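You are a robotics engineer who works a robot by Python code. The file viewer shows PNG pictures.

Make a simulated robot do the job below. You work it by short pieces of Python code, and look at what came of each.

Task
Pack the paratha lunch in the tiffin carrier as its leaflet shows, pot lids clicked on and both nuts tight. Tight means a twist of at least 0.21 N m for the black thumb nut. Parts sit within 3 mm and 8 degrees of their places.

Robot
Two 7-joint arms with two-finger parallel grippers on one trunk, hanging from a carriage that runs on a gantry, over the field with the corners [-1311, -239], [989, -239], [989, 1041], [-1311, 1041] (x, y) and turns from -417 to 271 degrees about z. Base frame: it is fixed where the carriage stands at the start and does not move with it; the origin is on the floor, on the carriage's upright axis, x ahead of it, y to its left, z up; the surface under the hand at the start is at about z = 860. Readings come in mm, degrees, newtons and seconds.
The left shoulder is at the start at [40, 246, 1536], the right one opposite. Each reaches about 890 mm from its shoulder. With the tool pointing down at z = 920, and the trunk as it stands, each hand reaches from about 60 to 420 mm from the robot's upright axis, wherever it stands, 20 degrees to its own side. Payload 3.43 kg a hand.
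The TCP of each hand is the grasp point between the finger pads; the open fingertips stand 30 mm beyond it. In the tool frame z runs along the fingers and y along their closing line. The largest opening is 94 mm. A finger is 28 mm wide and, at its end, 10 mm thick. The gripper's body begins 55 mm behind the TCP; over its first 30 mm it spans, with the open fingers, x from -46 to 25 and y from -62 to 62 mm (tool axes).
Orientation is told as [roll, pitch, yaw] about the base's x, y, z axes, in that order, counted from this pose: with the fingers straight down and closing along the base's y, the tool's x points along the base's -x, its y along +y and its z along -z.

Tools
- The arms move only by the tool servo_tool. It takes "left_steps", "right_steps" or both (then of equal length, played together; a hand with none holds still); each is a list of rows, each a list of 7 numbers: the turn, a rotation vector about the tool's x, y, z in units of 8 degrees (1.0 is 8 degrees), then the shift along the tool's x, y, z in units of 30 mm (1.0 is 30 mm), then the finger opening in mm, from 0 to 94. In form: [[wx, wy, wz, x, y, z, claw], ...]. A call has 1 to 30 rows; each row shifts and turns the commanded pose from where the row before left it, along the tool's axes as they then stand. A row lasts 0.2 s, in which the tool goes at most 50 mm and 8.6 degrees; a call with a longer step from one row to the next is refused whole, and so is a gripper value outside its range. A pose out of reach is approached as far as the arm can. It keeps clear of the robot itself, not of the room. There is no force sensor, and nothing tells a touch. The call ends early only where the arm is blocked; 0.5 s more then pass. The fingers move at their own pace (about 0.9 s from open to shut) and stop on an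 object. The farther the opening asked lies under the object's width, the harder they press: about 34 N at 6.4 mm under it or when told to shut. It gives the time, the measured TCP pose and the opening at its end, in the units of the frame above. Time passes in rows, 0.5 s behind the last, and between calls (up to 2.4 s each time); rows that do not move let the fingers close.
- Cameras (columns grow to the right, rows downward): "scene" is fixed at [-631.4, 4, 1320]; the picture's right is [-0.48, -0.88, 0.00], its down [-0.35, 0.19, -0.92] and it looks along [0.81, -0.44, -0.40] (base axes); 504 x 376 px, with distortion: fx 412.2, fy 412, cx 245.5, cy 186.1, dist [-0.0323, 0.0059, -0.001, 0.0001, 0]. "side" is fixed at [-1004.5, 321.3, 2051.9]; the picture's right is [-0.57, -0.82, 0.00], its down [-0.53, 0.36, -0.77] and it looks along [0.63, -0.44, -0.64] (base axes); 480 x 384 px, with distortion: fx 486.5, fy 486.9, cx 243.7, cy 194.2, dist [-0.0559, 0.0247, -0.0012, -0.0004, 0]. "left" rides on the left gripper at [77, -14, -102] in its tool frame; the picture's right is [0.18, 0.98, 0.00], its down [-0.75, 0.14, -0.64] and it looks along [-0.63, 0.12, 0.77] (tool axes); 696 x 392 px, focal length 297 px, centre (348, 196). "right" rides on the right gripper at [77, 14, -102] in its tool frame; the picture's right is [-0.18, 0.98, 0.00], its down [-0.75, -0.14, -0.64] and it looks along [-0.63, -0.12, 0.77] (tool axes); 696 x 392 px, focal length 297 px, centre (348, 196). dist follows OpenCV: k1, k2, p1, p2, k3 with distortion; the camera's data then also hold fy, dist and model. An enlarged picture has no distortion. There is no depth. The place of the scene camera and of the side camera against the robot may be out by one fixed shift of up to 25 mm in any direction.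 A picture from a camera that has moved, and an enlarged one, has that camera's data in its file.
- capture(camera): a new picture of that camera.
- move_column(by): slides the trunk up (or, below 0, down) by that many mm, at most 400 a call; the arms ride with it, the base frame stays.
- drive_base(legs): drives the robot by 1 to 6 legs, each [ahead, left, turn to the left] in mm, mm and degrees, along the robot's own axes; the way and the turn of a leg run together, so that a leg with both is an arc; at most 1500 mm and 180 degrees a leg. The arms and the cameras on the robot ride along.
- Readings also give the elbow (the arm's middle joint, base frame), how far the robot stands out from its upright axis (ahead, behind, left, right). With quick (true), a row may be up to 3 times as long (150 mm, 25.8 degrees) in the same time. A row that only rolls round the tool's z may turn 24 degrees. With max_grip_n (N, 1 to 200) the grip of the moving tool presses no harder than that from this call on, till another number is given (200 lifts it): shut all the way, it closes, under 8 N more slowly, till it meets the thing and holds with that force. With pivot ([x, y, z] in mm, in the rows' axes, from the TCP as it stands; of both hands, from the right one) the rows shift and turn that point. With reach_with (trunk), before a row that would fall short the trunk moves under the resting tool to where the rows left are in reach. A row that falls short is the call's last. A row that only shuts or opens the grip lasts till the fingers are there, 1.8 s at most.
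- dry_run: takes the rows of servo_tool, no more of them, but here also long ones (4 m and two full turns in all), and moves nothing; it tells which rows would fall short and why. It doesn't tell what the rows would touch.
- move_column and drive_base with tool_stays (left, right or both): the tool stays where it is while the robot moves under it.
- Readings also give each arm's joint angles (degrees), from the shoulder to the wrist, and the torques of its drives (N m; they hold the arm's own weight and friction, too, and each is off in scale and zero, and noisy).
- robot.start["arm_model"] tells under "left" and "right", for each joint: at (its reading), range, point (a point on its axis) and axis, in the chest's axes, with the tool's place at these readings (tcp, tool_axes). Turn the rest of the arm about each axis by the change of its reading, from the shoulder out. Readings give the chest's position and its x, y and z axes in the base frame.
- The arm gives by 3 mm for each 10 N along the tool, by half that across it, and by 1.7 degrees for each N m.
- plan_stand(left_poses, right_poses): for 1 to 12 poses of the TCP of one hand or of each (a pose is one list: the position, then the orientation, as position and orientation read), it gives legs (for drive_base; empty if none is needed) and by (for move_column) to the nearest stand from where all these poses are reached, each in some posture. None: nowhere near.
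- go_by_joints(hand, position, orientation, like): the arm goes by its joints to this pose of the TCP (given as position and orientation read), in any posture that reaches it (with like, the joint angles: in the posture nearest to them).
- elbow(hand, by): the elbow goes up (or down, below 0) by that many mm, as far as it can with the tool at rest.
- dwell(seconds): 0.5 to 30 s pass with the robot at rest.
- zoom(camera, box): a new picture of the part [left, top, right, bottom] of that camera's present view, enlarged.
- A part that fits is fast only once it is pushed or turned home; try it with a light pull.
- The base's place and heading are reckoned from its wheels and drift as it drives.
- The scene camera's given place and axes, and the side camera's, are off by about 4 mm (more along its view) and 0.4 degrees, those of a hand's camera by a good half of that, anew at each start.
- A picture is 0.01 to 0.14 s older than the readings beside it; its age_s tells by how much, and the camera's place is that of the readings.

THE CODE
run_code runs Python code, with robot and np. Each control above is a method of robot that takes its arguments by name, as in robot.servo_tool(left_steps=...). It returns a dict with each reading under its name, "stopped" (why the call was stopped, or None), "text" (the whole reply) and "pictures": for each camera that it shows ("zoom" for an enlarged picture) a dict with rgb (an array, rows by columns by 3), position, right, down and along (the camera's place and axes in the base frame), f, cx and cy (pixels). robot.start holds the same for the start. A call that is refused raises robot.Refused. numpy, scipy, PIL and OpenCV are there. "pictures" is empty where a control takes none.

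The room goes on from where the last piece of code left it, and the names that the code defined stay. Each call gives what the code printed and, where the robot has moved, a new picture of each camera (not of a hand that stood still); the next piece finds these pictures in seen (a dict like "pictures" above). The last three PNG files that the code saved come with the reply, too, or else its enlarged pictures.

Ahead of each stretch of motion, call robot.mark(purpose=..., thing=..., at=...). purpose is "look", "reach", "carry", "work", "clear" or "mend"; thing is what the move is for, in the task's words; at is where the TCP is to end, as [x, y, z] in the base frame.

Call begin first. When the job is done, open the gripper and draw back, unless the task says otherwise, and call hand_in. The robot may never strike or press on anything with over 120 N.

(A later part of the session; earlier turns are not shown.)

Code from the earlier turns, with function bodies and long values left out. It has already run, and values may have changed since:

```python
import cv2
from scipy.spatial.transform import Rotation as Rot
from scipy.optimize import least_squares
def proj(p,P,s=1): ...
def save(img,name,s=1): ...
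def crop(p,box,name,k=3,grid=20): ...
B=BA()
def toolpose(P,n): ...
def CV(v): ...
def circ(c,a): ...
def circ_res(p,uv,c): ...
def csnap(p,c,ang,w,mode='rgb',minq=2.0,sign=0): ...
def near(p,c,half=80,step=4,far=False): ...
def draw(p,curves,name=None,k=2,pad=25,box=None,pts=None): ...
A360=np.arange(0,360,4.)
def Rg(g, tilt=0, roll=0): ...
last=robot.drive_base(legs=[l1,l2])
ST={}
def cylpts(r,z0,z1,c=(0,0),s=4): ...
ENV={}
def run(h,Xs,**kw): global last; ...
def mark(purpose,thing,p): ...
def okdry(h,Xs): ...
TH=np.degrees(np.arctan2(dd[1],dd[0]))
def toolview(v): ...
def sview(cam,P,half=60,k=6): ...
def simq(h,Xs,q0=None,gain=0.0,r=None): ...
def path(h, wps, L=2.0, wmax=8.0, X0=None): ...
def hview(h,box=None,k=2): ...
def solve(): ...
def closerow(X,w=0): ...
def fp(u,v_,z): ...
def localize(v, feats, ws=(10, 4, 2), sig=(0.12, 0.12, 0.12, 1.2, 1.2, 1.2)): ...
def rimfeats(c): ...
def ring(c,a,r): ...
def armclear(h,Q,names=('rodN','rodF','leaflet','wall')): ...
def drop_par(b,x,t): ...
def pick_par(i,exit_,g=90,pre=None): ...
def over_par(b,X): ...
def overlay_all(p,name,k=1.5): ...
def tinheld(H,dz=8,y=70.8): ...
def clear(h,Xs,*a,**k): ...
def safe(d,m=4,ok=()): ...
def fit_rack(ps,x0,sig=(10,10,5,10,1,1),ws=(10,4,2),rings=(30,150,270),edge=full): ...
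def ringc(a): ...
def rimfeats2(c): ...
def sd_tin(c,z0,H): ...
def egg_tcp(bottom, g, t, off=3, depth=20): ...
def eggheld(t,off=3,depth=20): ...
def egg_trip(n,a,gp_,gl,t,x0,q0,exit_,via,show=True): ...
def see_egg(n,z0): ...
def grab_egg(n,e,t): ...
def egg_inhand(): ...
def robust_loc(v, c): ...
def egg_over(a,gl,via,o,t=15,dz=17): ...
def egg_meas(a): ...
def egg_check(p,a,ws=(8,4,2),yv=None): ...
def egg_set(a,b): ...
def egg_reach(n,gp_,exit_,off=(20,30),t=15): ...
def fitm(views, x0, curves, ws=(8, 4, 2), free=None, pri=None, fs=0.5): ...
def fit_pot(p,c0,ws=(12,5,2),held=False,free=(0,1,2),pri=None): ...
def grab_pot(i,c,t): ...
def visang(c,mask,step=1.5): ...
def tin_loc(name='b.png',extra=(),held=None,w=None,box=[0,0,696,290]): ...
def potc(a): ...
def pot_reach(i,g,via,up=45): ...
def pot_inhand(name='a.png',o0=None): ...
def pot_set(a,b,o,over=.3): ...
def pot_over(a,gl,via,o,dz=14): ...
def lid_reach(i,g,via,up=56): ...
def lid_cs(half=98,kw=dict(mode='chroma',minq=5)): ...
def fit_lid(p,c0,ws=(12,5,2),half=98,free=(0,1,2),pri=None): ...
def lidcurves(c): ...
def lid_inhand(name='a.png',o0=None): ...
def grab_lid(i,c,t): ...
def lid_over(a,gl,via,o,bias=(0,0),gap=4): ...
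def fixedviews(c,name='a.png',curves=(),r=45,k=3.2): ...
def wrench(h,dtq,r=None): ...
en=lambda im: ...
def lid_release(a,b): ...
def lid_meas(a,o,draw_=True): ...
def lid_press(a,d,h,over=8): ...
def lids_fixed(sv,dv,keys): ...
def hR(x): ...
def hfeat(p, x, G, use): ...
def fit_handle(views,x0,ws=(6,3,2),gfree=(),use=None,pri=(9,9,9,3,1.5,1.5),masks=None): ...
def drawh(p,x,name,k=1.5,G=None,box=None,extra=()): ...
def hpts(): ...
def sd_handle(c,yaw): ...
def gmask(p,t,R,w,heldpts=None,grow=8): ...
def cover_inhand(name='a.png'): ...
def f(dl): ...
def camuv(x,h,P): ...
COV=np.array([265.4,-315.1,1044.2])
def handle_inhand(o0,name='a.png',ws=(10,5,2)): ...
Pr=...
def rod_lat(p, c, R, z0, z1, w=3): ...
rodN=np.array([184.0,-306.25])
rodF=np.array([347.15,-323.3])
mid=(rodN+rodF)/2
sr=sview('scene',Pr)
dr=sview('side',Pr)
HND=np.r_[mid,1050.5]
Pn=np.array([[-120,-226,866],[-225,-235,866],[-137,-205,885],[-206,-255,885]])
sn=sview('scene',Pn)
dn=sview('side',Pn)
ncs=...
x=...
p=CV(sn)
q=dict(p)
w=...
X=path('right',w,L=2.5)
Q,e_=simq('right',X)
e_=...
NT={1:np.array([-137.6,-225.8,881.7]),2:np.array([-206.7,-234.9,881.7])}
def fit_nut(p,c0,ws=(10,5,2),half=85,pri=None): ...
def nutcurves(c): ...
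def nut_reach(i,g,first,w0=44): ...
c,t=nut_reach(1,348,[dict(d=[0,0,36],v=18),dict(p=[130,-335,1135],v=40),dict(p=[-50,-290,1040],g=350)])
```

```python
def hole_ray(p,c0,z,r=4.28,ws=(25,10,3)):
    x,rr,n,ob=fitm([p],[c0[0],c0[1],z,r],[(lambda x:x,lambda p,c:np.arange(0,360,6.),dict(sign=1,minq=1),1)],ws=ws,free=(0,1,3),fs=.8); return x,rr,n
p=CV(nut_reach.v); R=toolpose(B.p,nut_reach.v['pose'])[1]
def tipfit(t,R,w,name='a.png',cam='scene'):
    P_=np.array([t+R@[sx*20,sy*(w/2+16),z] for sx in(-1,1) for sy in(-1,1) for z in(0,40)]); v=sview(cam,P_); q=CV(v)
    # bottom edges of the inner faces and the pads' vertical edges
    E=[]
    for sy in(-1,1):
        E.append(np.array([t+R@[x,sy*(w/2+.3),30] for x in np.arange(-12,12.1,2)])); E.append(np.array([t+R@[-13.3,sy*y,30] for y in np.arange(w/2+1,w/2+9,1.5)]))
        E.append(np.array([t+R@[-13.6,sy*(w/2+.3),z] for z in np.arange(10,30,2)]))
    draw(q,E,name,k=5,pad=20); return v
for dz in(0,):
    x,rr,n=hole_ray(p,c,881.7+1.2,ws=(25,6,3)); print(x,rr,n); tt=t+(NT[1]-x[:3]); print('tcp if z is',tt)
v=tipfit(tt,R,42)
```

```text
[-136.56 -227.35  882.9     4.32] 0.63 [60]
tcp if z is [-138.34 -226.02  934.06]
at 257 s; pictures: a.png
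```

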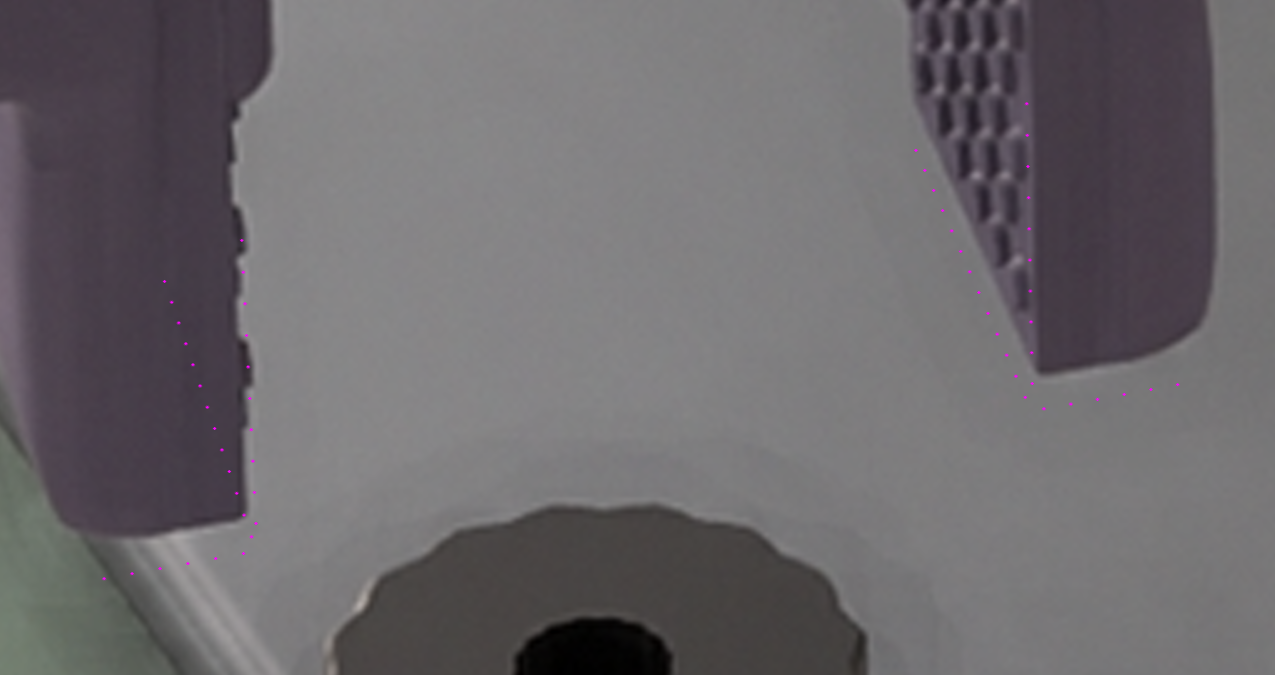

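```python
def nut_inhand(name='a.png',z=None,o0=None):
    v=hview('right',[290,100,410,200],6); q=toolview(v); o0=np.array([0,0,-19.5]) if o0 is None else o0*[1,-1,-1]
    cs=[(lambda x:[*x[:3],4.3],lambda p,c:np.arange(0,360,6.),dict(sign=1,minq=1),1),(lambda x:[x[0],x[1],x[2]-.3,14.62],lambda p,c:near(p,c,55,1.5,far=True),dict(minq=2),.3),(lambda x:[x[0],x[1],x[2]-8.8,14.62],lambda p,c:near(p,c,55,1.5),dict(minq=2),.3)]
    o,r,n,ob=fitm([q],o0,cs,ws=(14,6,4),pri=np.array([9,9,.3 if z is None else z]),fs=1.2); print('nut in hand',o*[1,-1,-1],r,n); H_,W_=q['rgb'].shape[:2]
    if name: draw(q,nutcurves(o),name,k=1.5,box=[0,0,W_,H_])
    nut_inhand.v=v; return o*[1,-1,-1]
x=ST['right']; x[:3]+=.5*(np.array([-138.0,-226.1,934.7])-x[:3]); gp=x[:3]+[.4,.3,-33.5]
X=path('right',[dict(p=gp,v=14)],L=2); clear('right',X,thr=10)
mark('reach','black thumb nut',gp); run('right',closerow(X),max_grip_n=12); del ENV['nut1']
on=nut_inhand()
v=tipfit(NT[1]-Rg(*ST['right'][3:6])@on,Rg(*ST['right'][3:6]),30,'b.png')
```

```text
rows 5 clear: tip-trays 3.9@901, tip-nut1 5.9@901
right t 260.0 at [-136.25 -226.    902.  ] err [ 1.15 -0.35  1.3 ] rot err [0.08 0.39 0.19] w 28.7 q [  39.   70. -124.  105.   -8.  -31. -143.] elbow [-294. -257. 1415.] chest 1537.5 stopped None
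nut in hand [ 0.61  0.14 18.75] 0.54 [58, 66, 48]
at 260 s; pictures: scene, right, side, a.png, b.png
```

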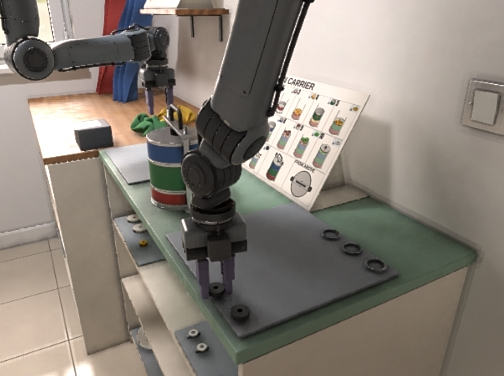

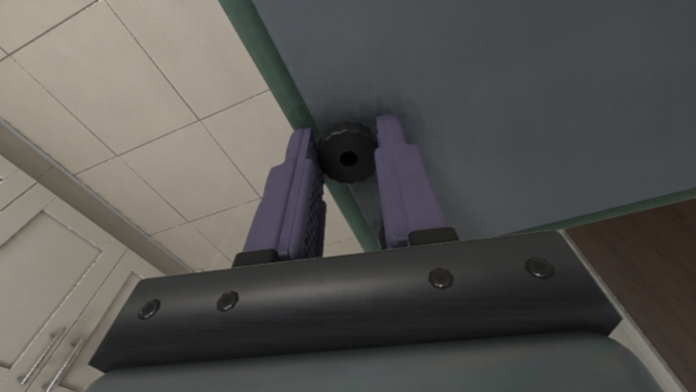

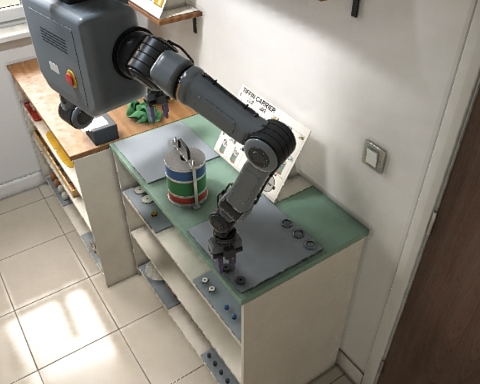

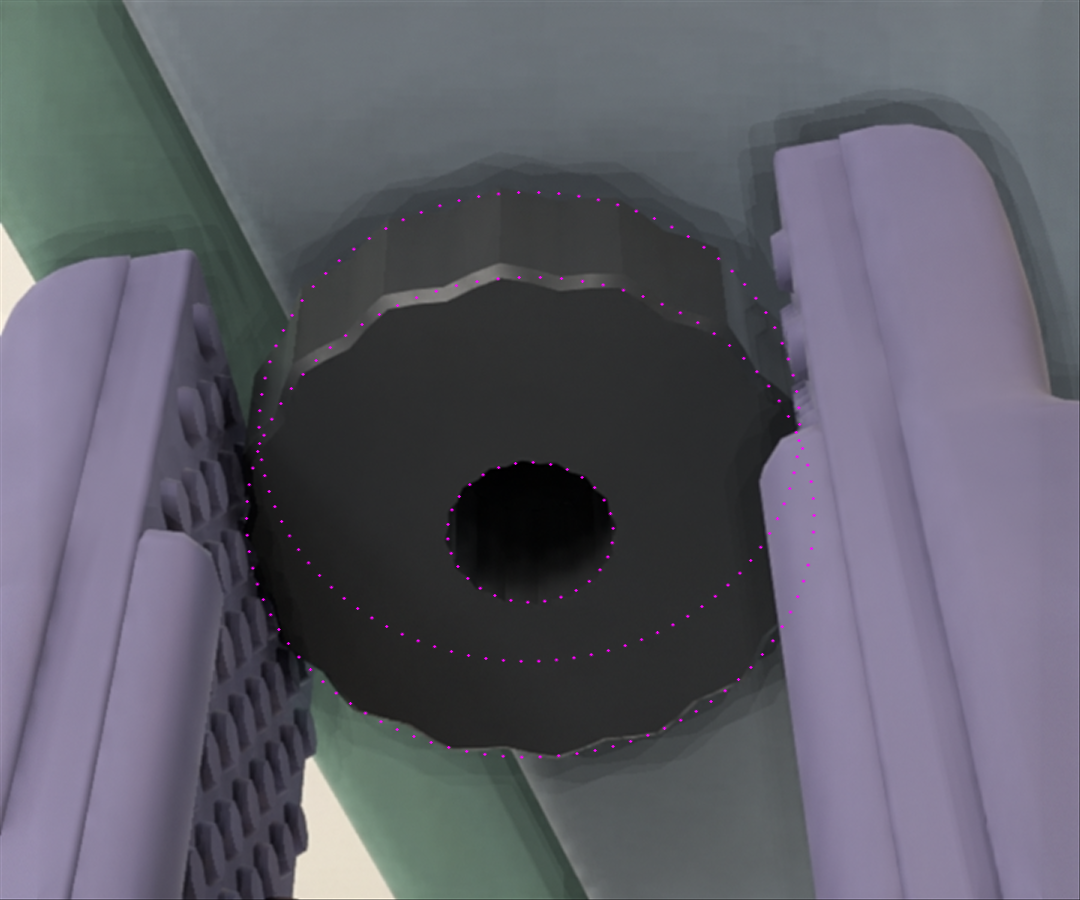

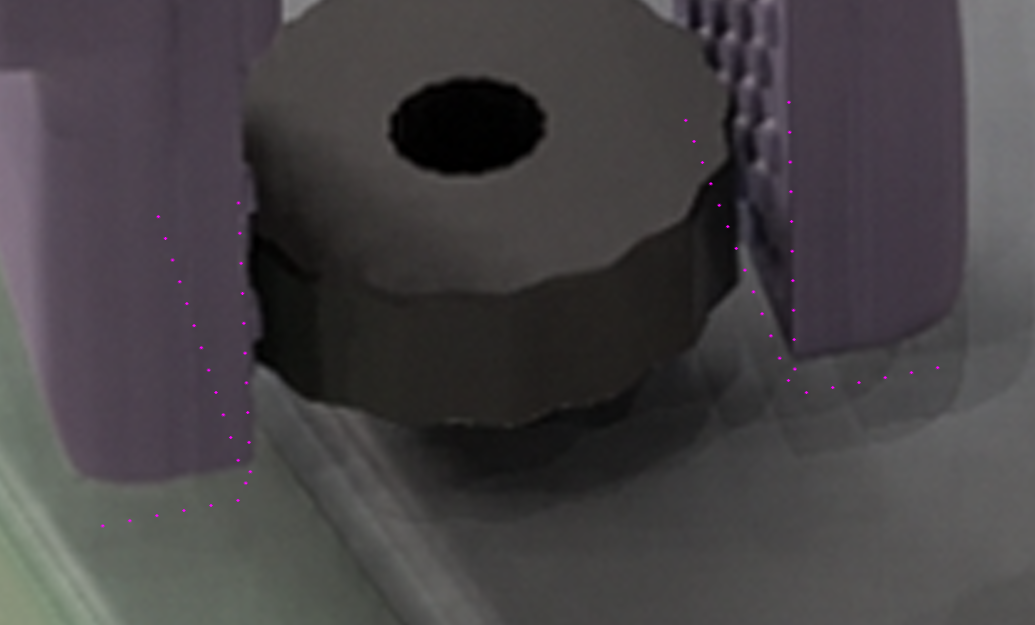

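```python
on=np.array([.3,.1,19.3]); NUTH=np.vstack([cylpts(15,19.3,28.3,s=3),cylpts(7.5,28.3,34.3,s=2)])
def nut_views(r_,zc,curves=(),name='a.png',half=34):
    P_=np.vstack([circ([*r_,zc+22,half],A360),circ([*r_,1040,half],A360)]); vs=[sview(cam,P_) for cam in('scene','side')]; ims=[]
    for v_ in vs:
        q=CV(v_); u=proj(q,[[*r_,(zc+1050)/2+2]])[0]; s=np.linalg.norm(proj(q,[np.r_[r_,(zc+1050)/2+2]+q['right']*10])[0]-u)/10; H_,W_=q['rgb'].shape[:2]
        box=[int(max(0,u[0]-half*s)),int(max(0,u[1]-half*s)),int(min(W_,u[0]+half*s)),int(min(H_,u[1]+half*s))]; q2=dict(q); q2['rgb']=(255*(q['rgb']/255.)**.6).astype(np.uint8)
        ims.append(cv2.resize(draw(q2,list(curves) or [np.array([[*r_,zc]])],None,k=800/(box[2]-box[0]),box=box),(800,800)))
    if name: save(np.hstack(ims),name)
    return vs
def nut_over(r_,via,g=360,gap=4,bias=(0,0)):
    T=np.r_[r_+bias,1070.3+gap+15]-Rg(g)@on
    X=path('right',[dict(d=[0,0,45],v=20)]+via+[dict(p=T+[0,0,30],g=g,v=30),dict(p=T,v=12)],L=2.5)
    d=clear('right',X,NUTH,thr=25,sub=3,skip=('table','trays'),wfix=30); Q,e=simq('right',X); armclear('right',Q); print(np.round(Q.min(0)),np.round(Q.max(0)))
    if not(safe(d,3) and okdry('right',X)): return
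    mark('carry','black thumb nut',T); run('right',X); return True
if nut_over(rodN,[dict(p=[-20,-300,1065],g=352,v=42),dict(p=[110,-315,1132],g=357,v=42)],bias=(.3,-.6)):
    o1=nut_inhand('c.png',o0=on); x=ST['right']; cn=x[:3]+Rg(*x[3:6])@on
    vs=nut_views(rodN,cn[2],nutcurves(cn)+[circ([*cn[:2],cn[2]-15,7.5],A360[::3]),circ([*rodN,1070.3,3],A360[::6])])
    vh=hview('right',[200,0,500,240],3); p=CV(vh); H_,W_=p['rgb'].shape[:2]; drawh(p,np.r_[HND,TH,0,0],'b.png',1.2,box=[0,0,W_,H_],extra=[circ([*COV[:2],1027.85,73],A360)])
```

```text
rows 18 clear: held-rodN 5.0@1109, tip-rodN 13.6@1109, held-handle 20.2@1109, tip-handle 23.2@1109
forearm {} q end [  79.   21. -116.  127.  -72.  -26.  -66.] elbow [ -43. -457. 1463.]
[  39.   21. -124.  105.  -76.  -40. -144.] [  82.   78. -110.  137.   -8.  -24.  -63.]
right t 263.9 at [ 184.53 -308.27 1109.3 ] err [ 0.53 -1.52  0.7 ] rot err [-0.1   0.2  -0.21] w 28.4 q [  81.   20. -117.  128.  -70.  -25.  -65.] elbow [ -34. -460. 1472.] chest 1536.7 stopped None
nut in hand [ 0.73  0.11 18.85] 0.64 [53, 72, 63]
at 264 s; pictures: scene, right, side, c.png, a.png, b.png
```

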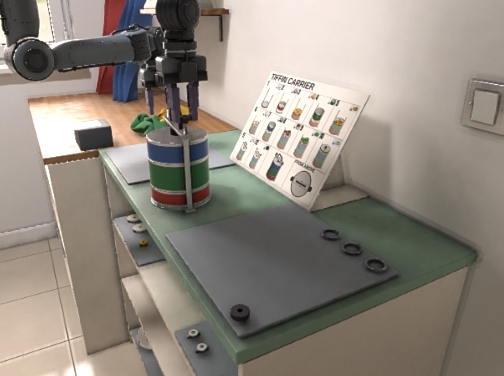

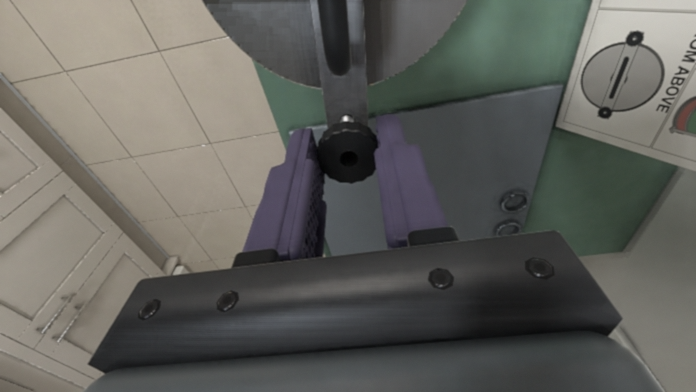

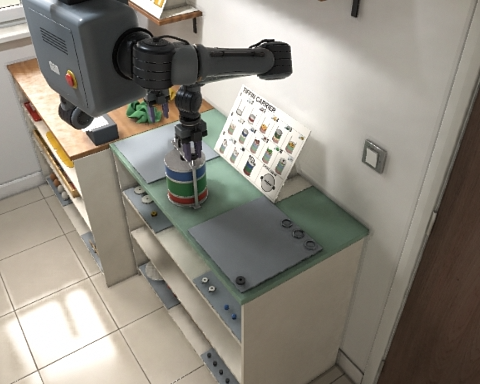

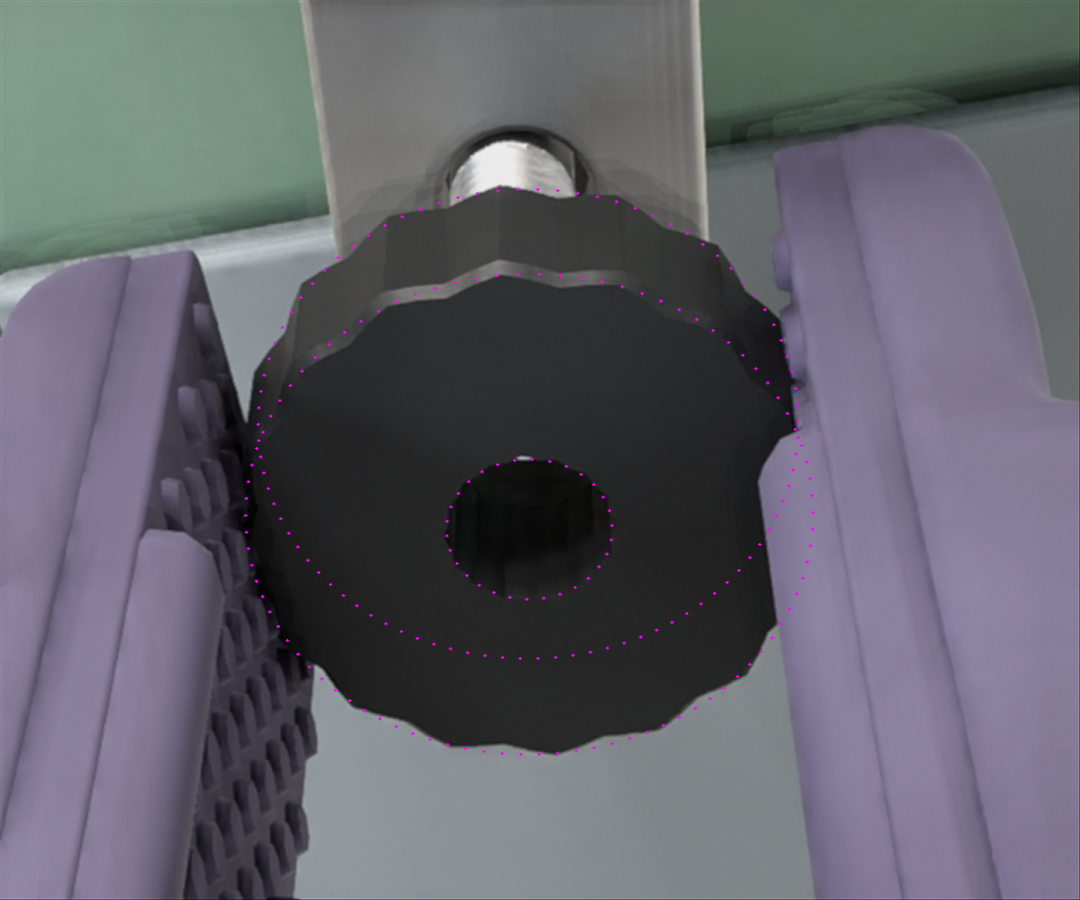

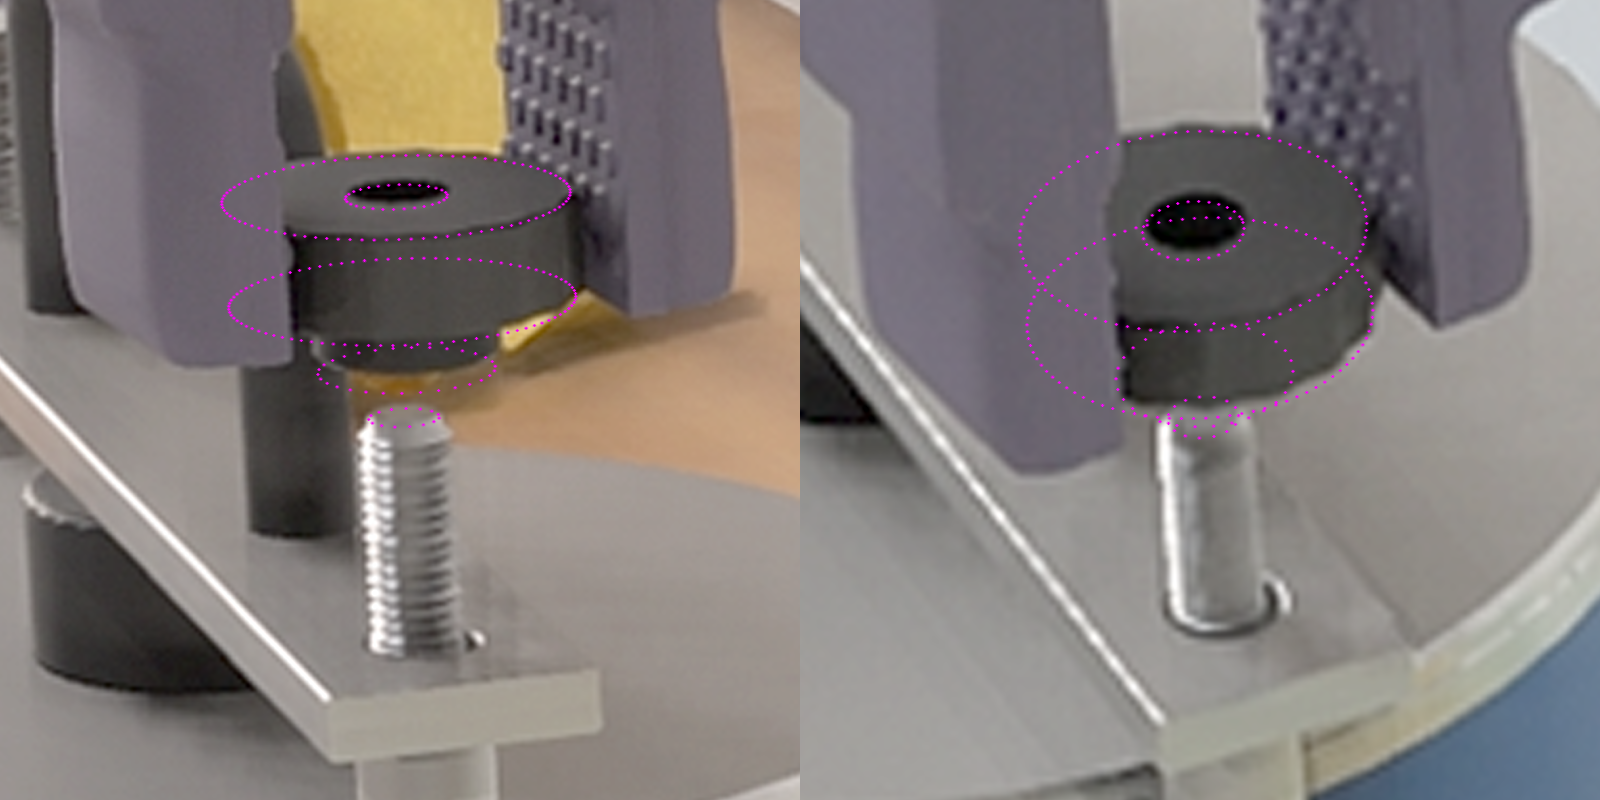

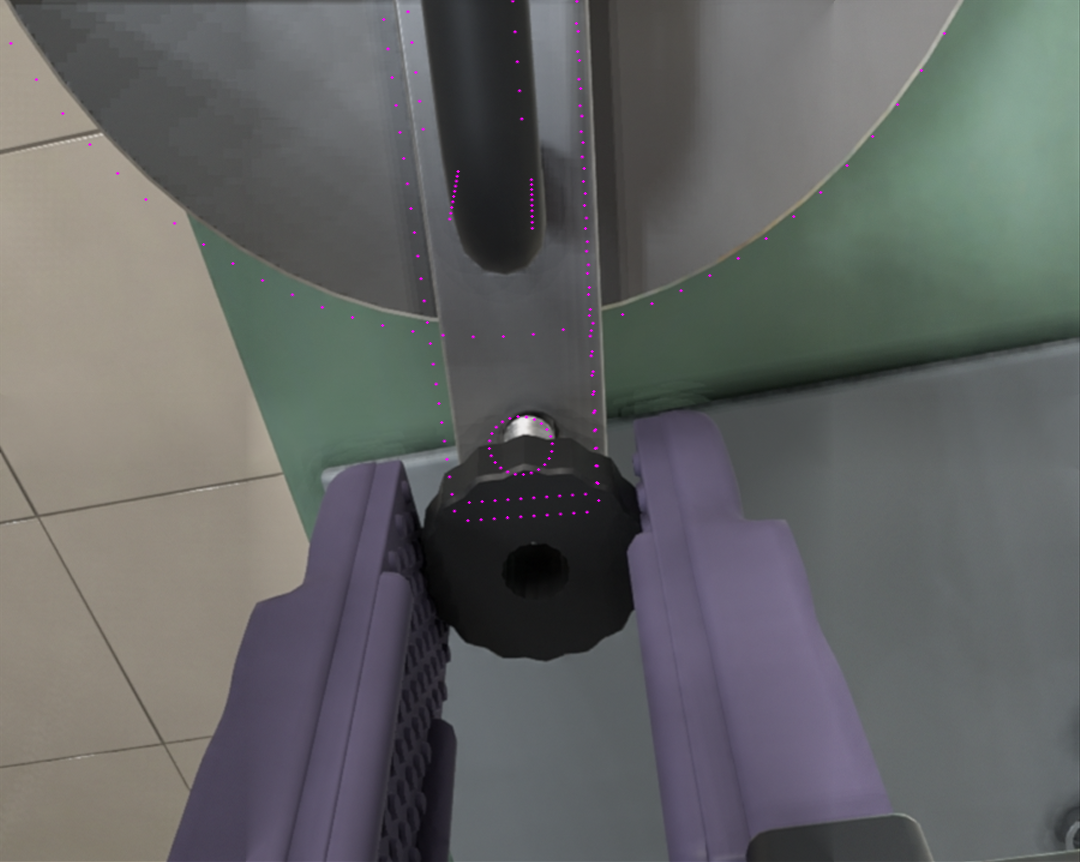

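```python
def nut_joint(r_,vs,on,cn,name='b.png'):
    vh=hview('right',[200,0,500,240],3); p=CV(vh); t,R=toolpose(B.p,vh['pose']); m=gmask(p,t,R,30,NUTH)|gmask(p,t,R,30,np.array([[x,y,z] for x in(-20,130) for y in(-16,16) for z in(58,)])@Rot.from_euler('z',0).as_matrix())
    m=gmask(p,t,R,30,NUTH); hp=np.array([[x,y,0] for x in(-95,95) for y in(-14,14)])@hR([0,0,0,TH,0,0]).T+HND; cv2.fillConvexPoly(m.view(np.uint8),cv2.convexHull(proj(p,hp).astype(np.float32)).astype(np.int32),1)
    c=np.r_[COV[:2],COV[2]-16.36,73.]; localize(vh,[(c,visang(c,m),dict(minq=3))],ws=(14,6,3)); p=CV(vh); t,R=toolpose(B.p,vh['pose']); uvc=csnap(p,c,visang(c,m)(p,c),2,minq=3)
    xs,r,n,ob=fitm([CV(v_) for v_ in vs],cn,[(lambda x:[*x[:3],4.3],lambda p,c:np.arange(0,360,8.),dict(sign=1,minq=1),1)],ws=(4,2,1.5)); print('fixed',xs,r,n,'hand',t+R@on)
    ray_=np.array([77,14,-102.])-on; ray_/=-ray_[2]
    def f(y):
        cnut=t+y[:3]+R@(on+y[3]*ray_); cc=c.copy(); cc[:3]-=y[:3]; cc[2]+=y[4]
        return np.r_[circ_res(p,uvc,cc)/.6/np.sqrt(len(uvc)/10),np.concatenate([circ_res(p_,uv,[*cnut,4.3])/.35/np.sqrt(len(uv)/6) for p_,cf,wt,uv in ob]),y[3]/.4,y[4]/.5,y[:3]/3]
    y=least_squares(f,np.zeros(5)).x; cj=t+y[:3]+R@(on+y[3]*ray_); print('joint',cj,'- rod',cj[:2]-r_,'tcp',t+y[:3],'y',y[3:])
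    B.p['e_'+vh['pose']][3:]+=y[:3]; B.cache={}; p=CV(vh); H_,W_=p['rgb'].shape[:2]
    draw(p,[circ([*r_,1050,4],A360[::2]),circ([*r_,1056,4],A360[::2])]+nutcurves(cj),name,k=4,pad=15); return cj,t+y[:3]
cj,tj=nut_joint(rodN,vs,on,cn+[0,0,.4])
```

```text
loc [ 0.03  0.04  0.02 -2.03  1.9   0.55] n [70] res 0.81 tcp [ 182.89 -306.61 1109.13]
fixed [ 184.89 -307.38 1089.61] 0.04 [45, 45] hand [ 183.11 -306.73 1089.83]
joint [ 183.78 -306.9  1090.01] - rod [-0.22 -0.65] tcp [ 183.16 -306.69 1108.68] y [ 0.63 -0.92]
at 264 s; pictures: b.png
```

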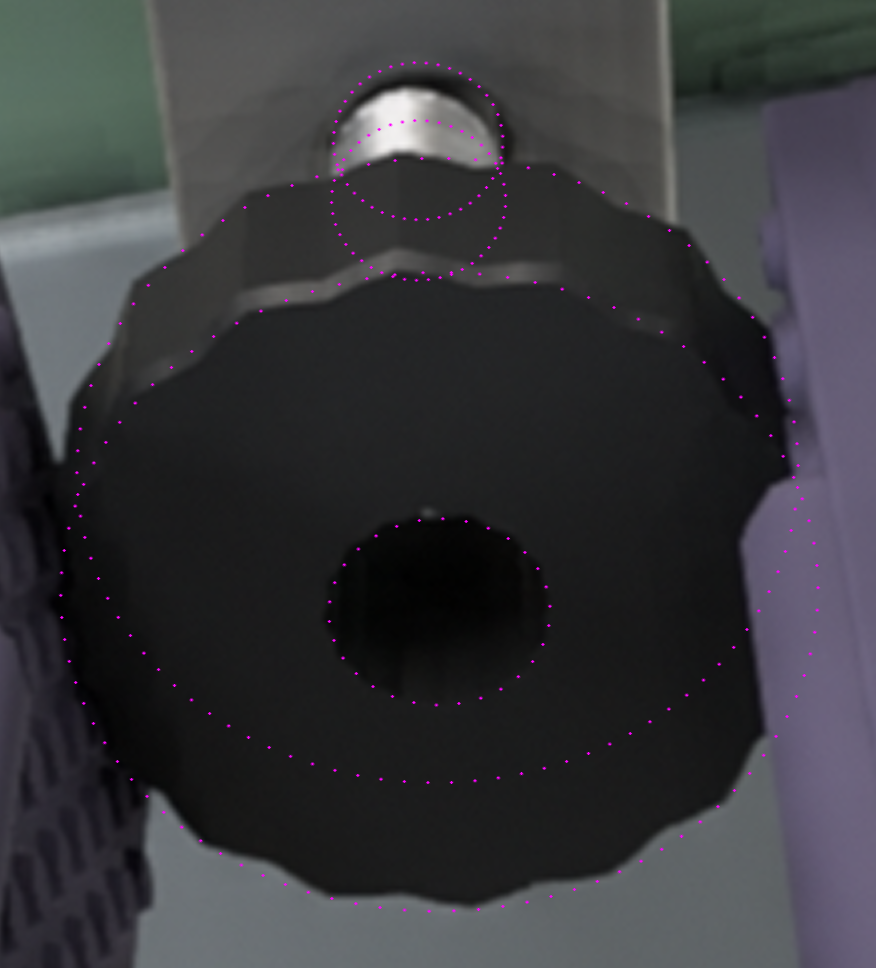

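```python
def nut_fixed(vs,cn,ws=(6,3,1.5)):
    xs,r,n,ob=fitm([CV(v_) for v_ in vs],cn,[(lambda x:[*x[:3],4.3],lambda p,c:np.arange(0,360,8.),dict(sign=1,minq=1),1)],ws=ws); print('nut by fixed',xs,r,n); return xs
tq=np.array(last['right_joint torques'])
X=path('right',[dict(d=[-.85,.85,-2.5],v=2.5),dict(d=[0,0,-6.2],v=2.5)],L=1.2); mark('work','black thumb nut',X[-1]); run('right',X)
print(last['right_joint torques'],wrench('right',np.array(last['right_joint torques'])-tq))
o1=nut_inhand('c.png',o0=on); cn=np.r_[rodN,1089.6-8.7]
vs=nut_views(rodN,cn[2],nutcurves(cn)); xs=nut_fixed(vs,cn)
```

```text
right t 265.2 at [ 183.53 -305.47 1100.1 ] err [0.38 0.43 0.2 ] rot err [-0.1   0.2  -0.21] w 28.4 q [  80.   20. -118.  127.  -69.  -26.  -66.] elbow [ -35. -458. 1466.] chest 1536.7 stopped None
[14.96, 0.22, 7.52, 2.93, -0.03, -0.02, 0.01] [-0.92  1.15  0.22 -0.37  0.07  0.02]
nut in hand [ 0.88  0.12 18.67] 0.68 [56, 72, 60]
nut by fixed [ 183.62 -305.82 1080.55] 0.06 [45, 45]
at 265 s; pictures: scene, right, side, c.png, a.png
```

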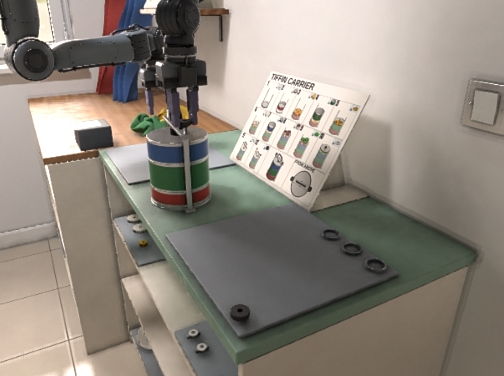

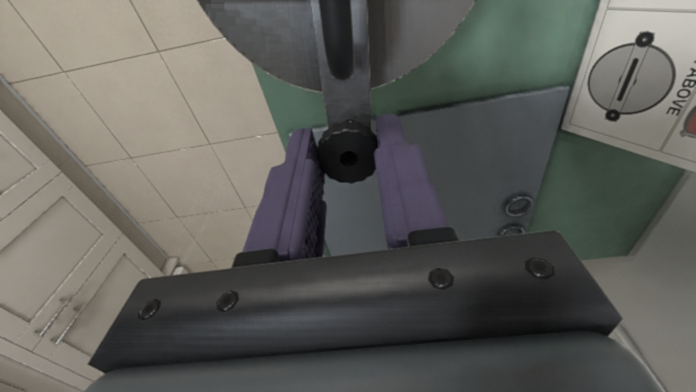

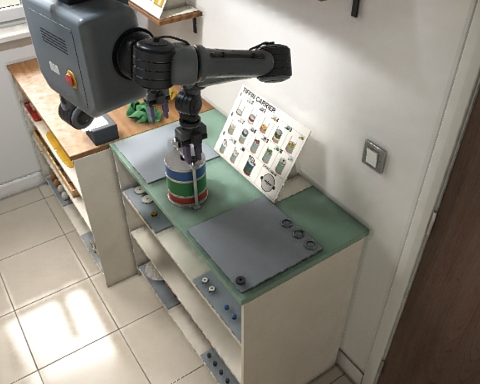

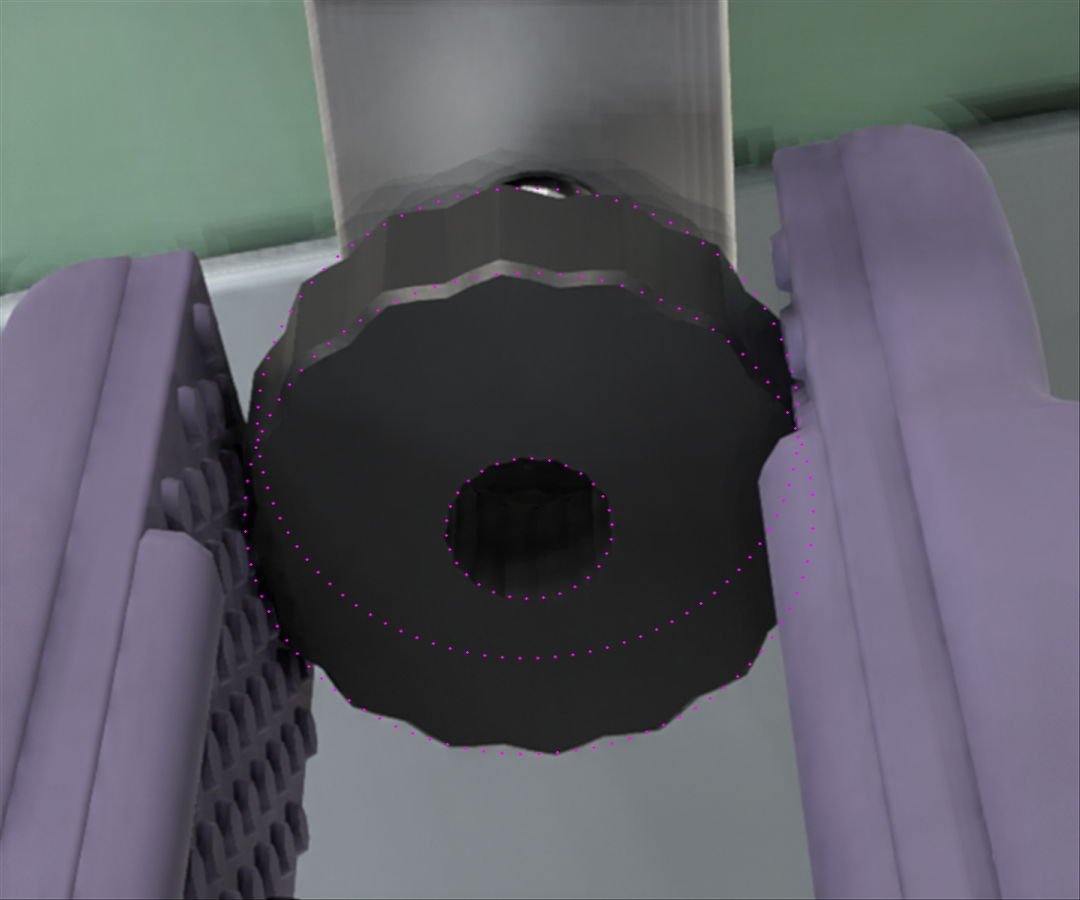

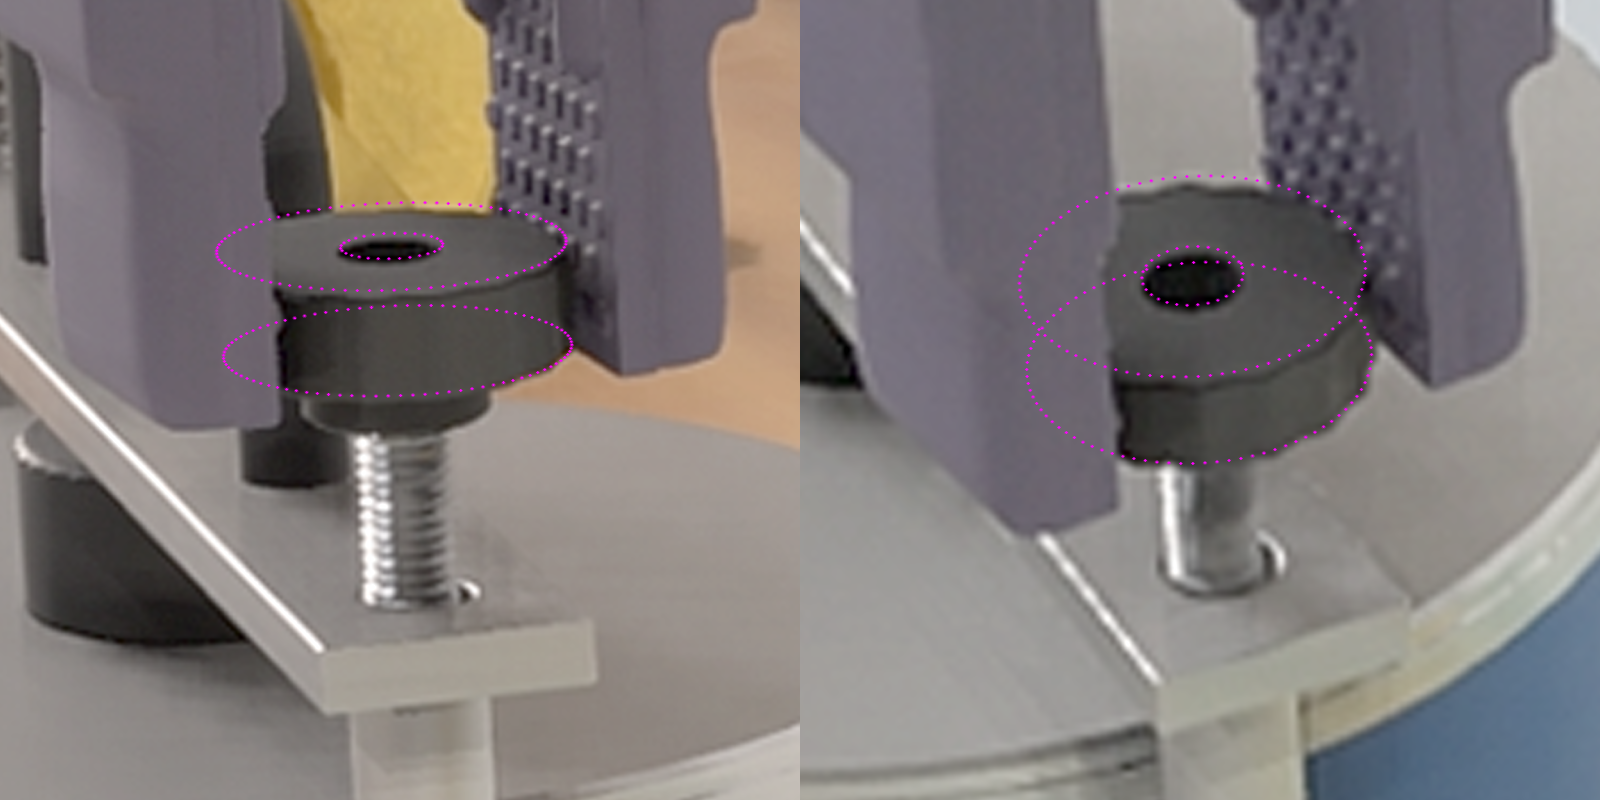

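```python
X=path('right',[dict(d=[.1,-.15,-6],v=2.5)],L=1.2); run('right',X)
print(last['right_joint torques'],wrench('right',np.array(last['right_joint torques'])-tq))
o1=nut_inhand(None,o0=on); cn=np.r_[rodN,1080.55-6]
vs=nut_views(rodN,cn[2],nutcurves(cn)); xs=nut_fixed(vs,cn+[0,0,1.5],ws=(10,4,1.5))
```

```text
right t 266.3 at [ 185.03 -306.67 1094.5 ] err [ 1.78 -0.62  0.6 ] rot err [-0.1   0.2  -0.21] w 28.4 q [  79.   20. -119.  126.  -69.  -27.  -67.] elbow [ -36. -456. 1460.] chest 1536.7 stopped None
[14.95, 0.27, 7.75, 2.95, 0.02, -0.02, -0.02] [-0.93  0.85  0.43 -0.23 -0.06  0.03]
nut in hand [ 1.14  0.1  18.49] 0.57 [39, 69, 64]
nut by fixed [ 175.23 -301.99 1081.38] 0.15 [14, 45]
at 266 s; pictures: scene, right, side, a.png
```

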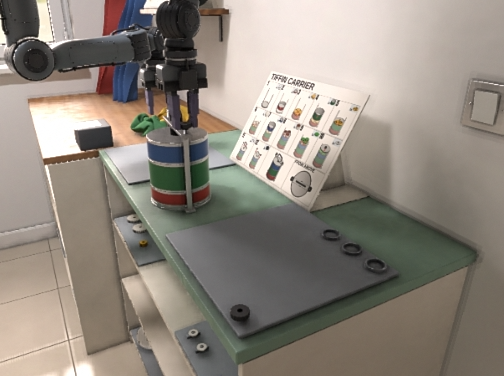

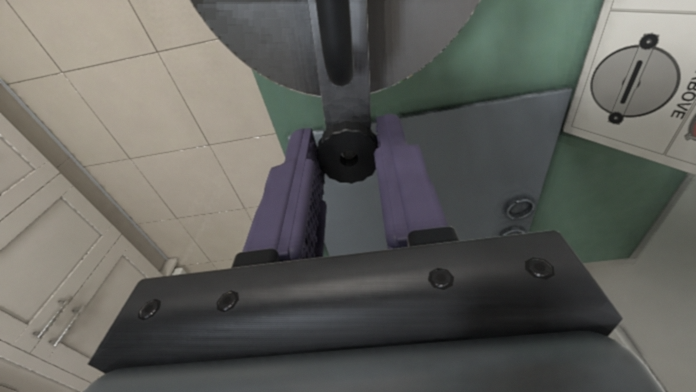

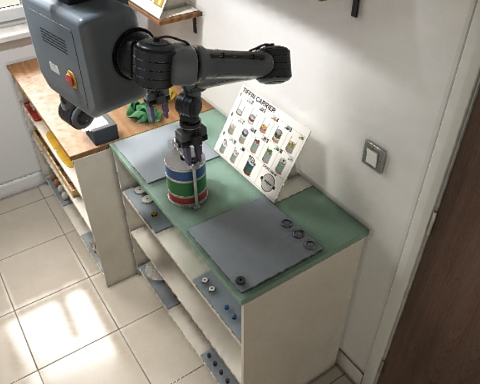

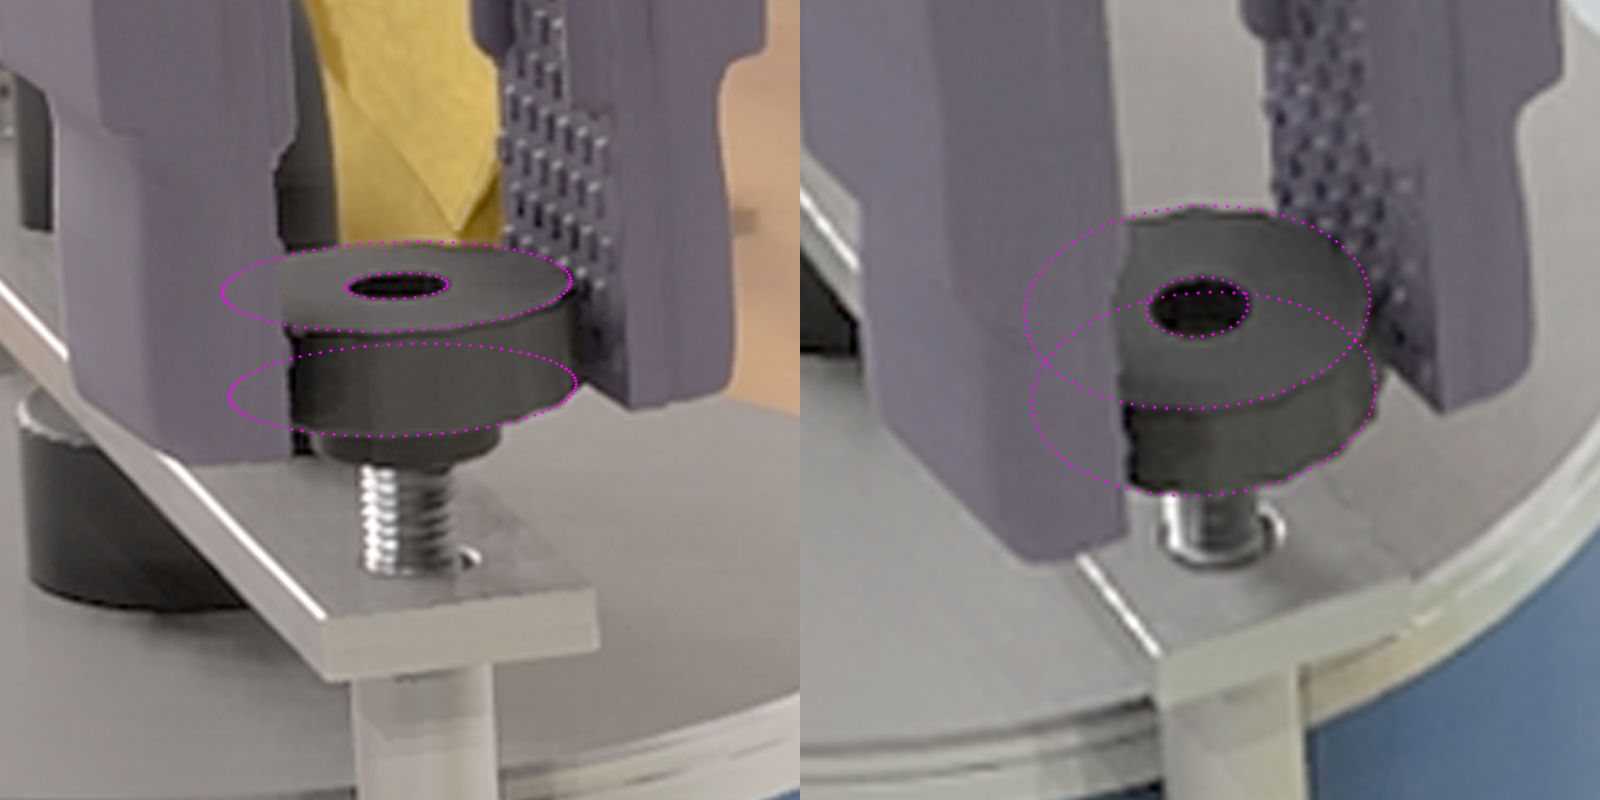

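```python
X=path('right',[dict(d=[0,0,-8],v=2.5)],L=1.2); run('right',X)
print(last['right_joint torques'],wrench('right',np.array(last['right_joint torques'])-tq))
o1=nut_inhand('c.png',o0=on); cn=np.r_[rodN,1074.6-8]
vs=nut_views(rodN,cn[2],nutcurves(cn))
```

```text
right t 267.3 at [ 184.83 -305.77 1089.  ] err [1.58 0.28 3.1 ] rot err [-0.1   0.1  -0.11] w 28.3 q [  79.   20. -119.  125.  -68.  -27.  -67.] elbow [ -35. -458. 1456.] chest 1536.9 stopped None
[13.21, -0.25, 6.29, 0.8, 0.06, -0.25, 0.01] [  3.57   0.52 -10.57  -0.5    0.99  -0.  ]
nut in hand [ 1.4   0.25 18.24] 0.57 [50, 71, 60]
at 267 s; pictures: scene, right, side, c.png, a.png
```

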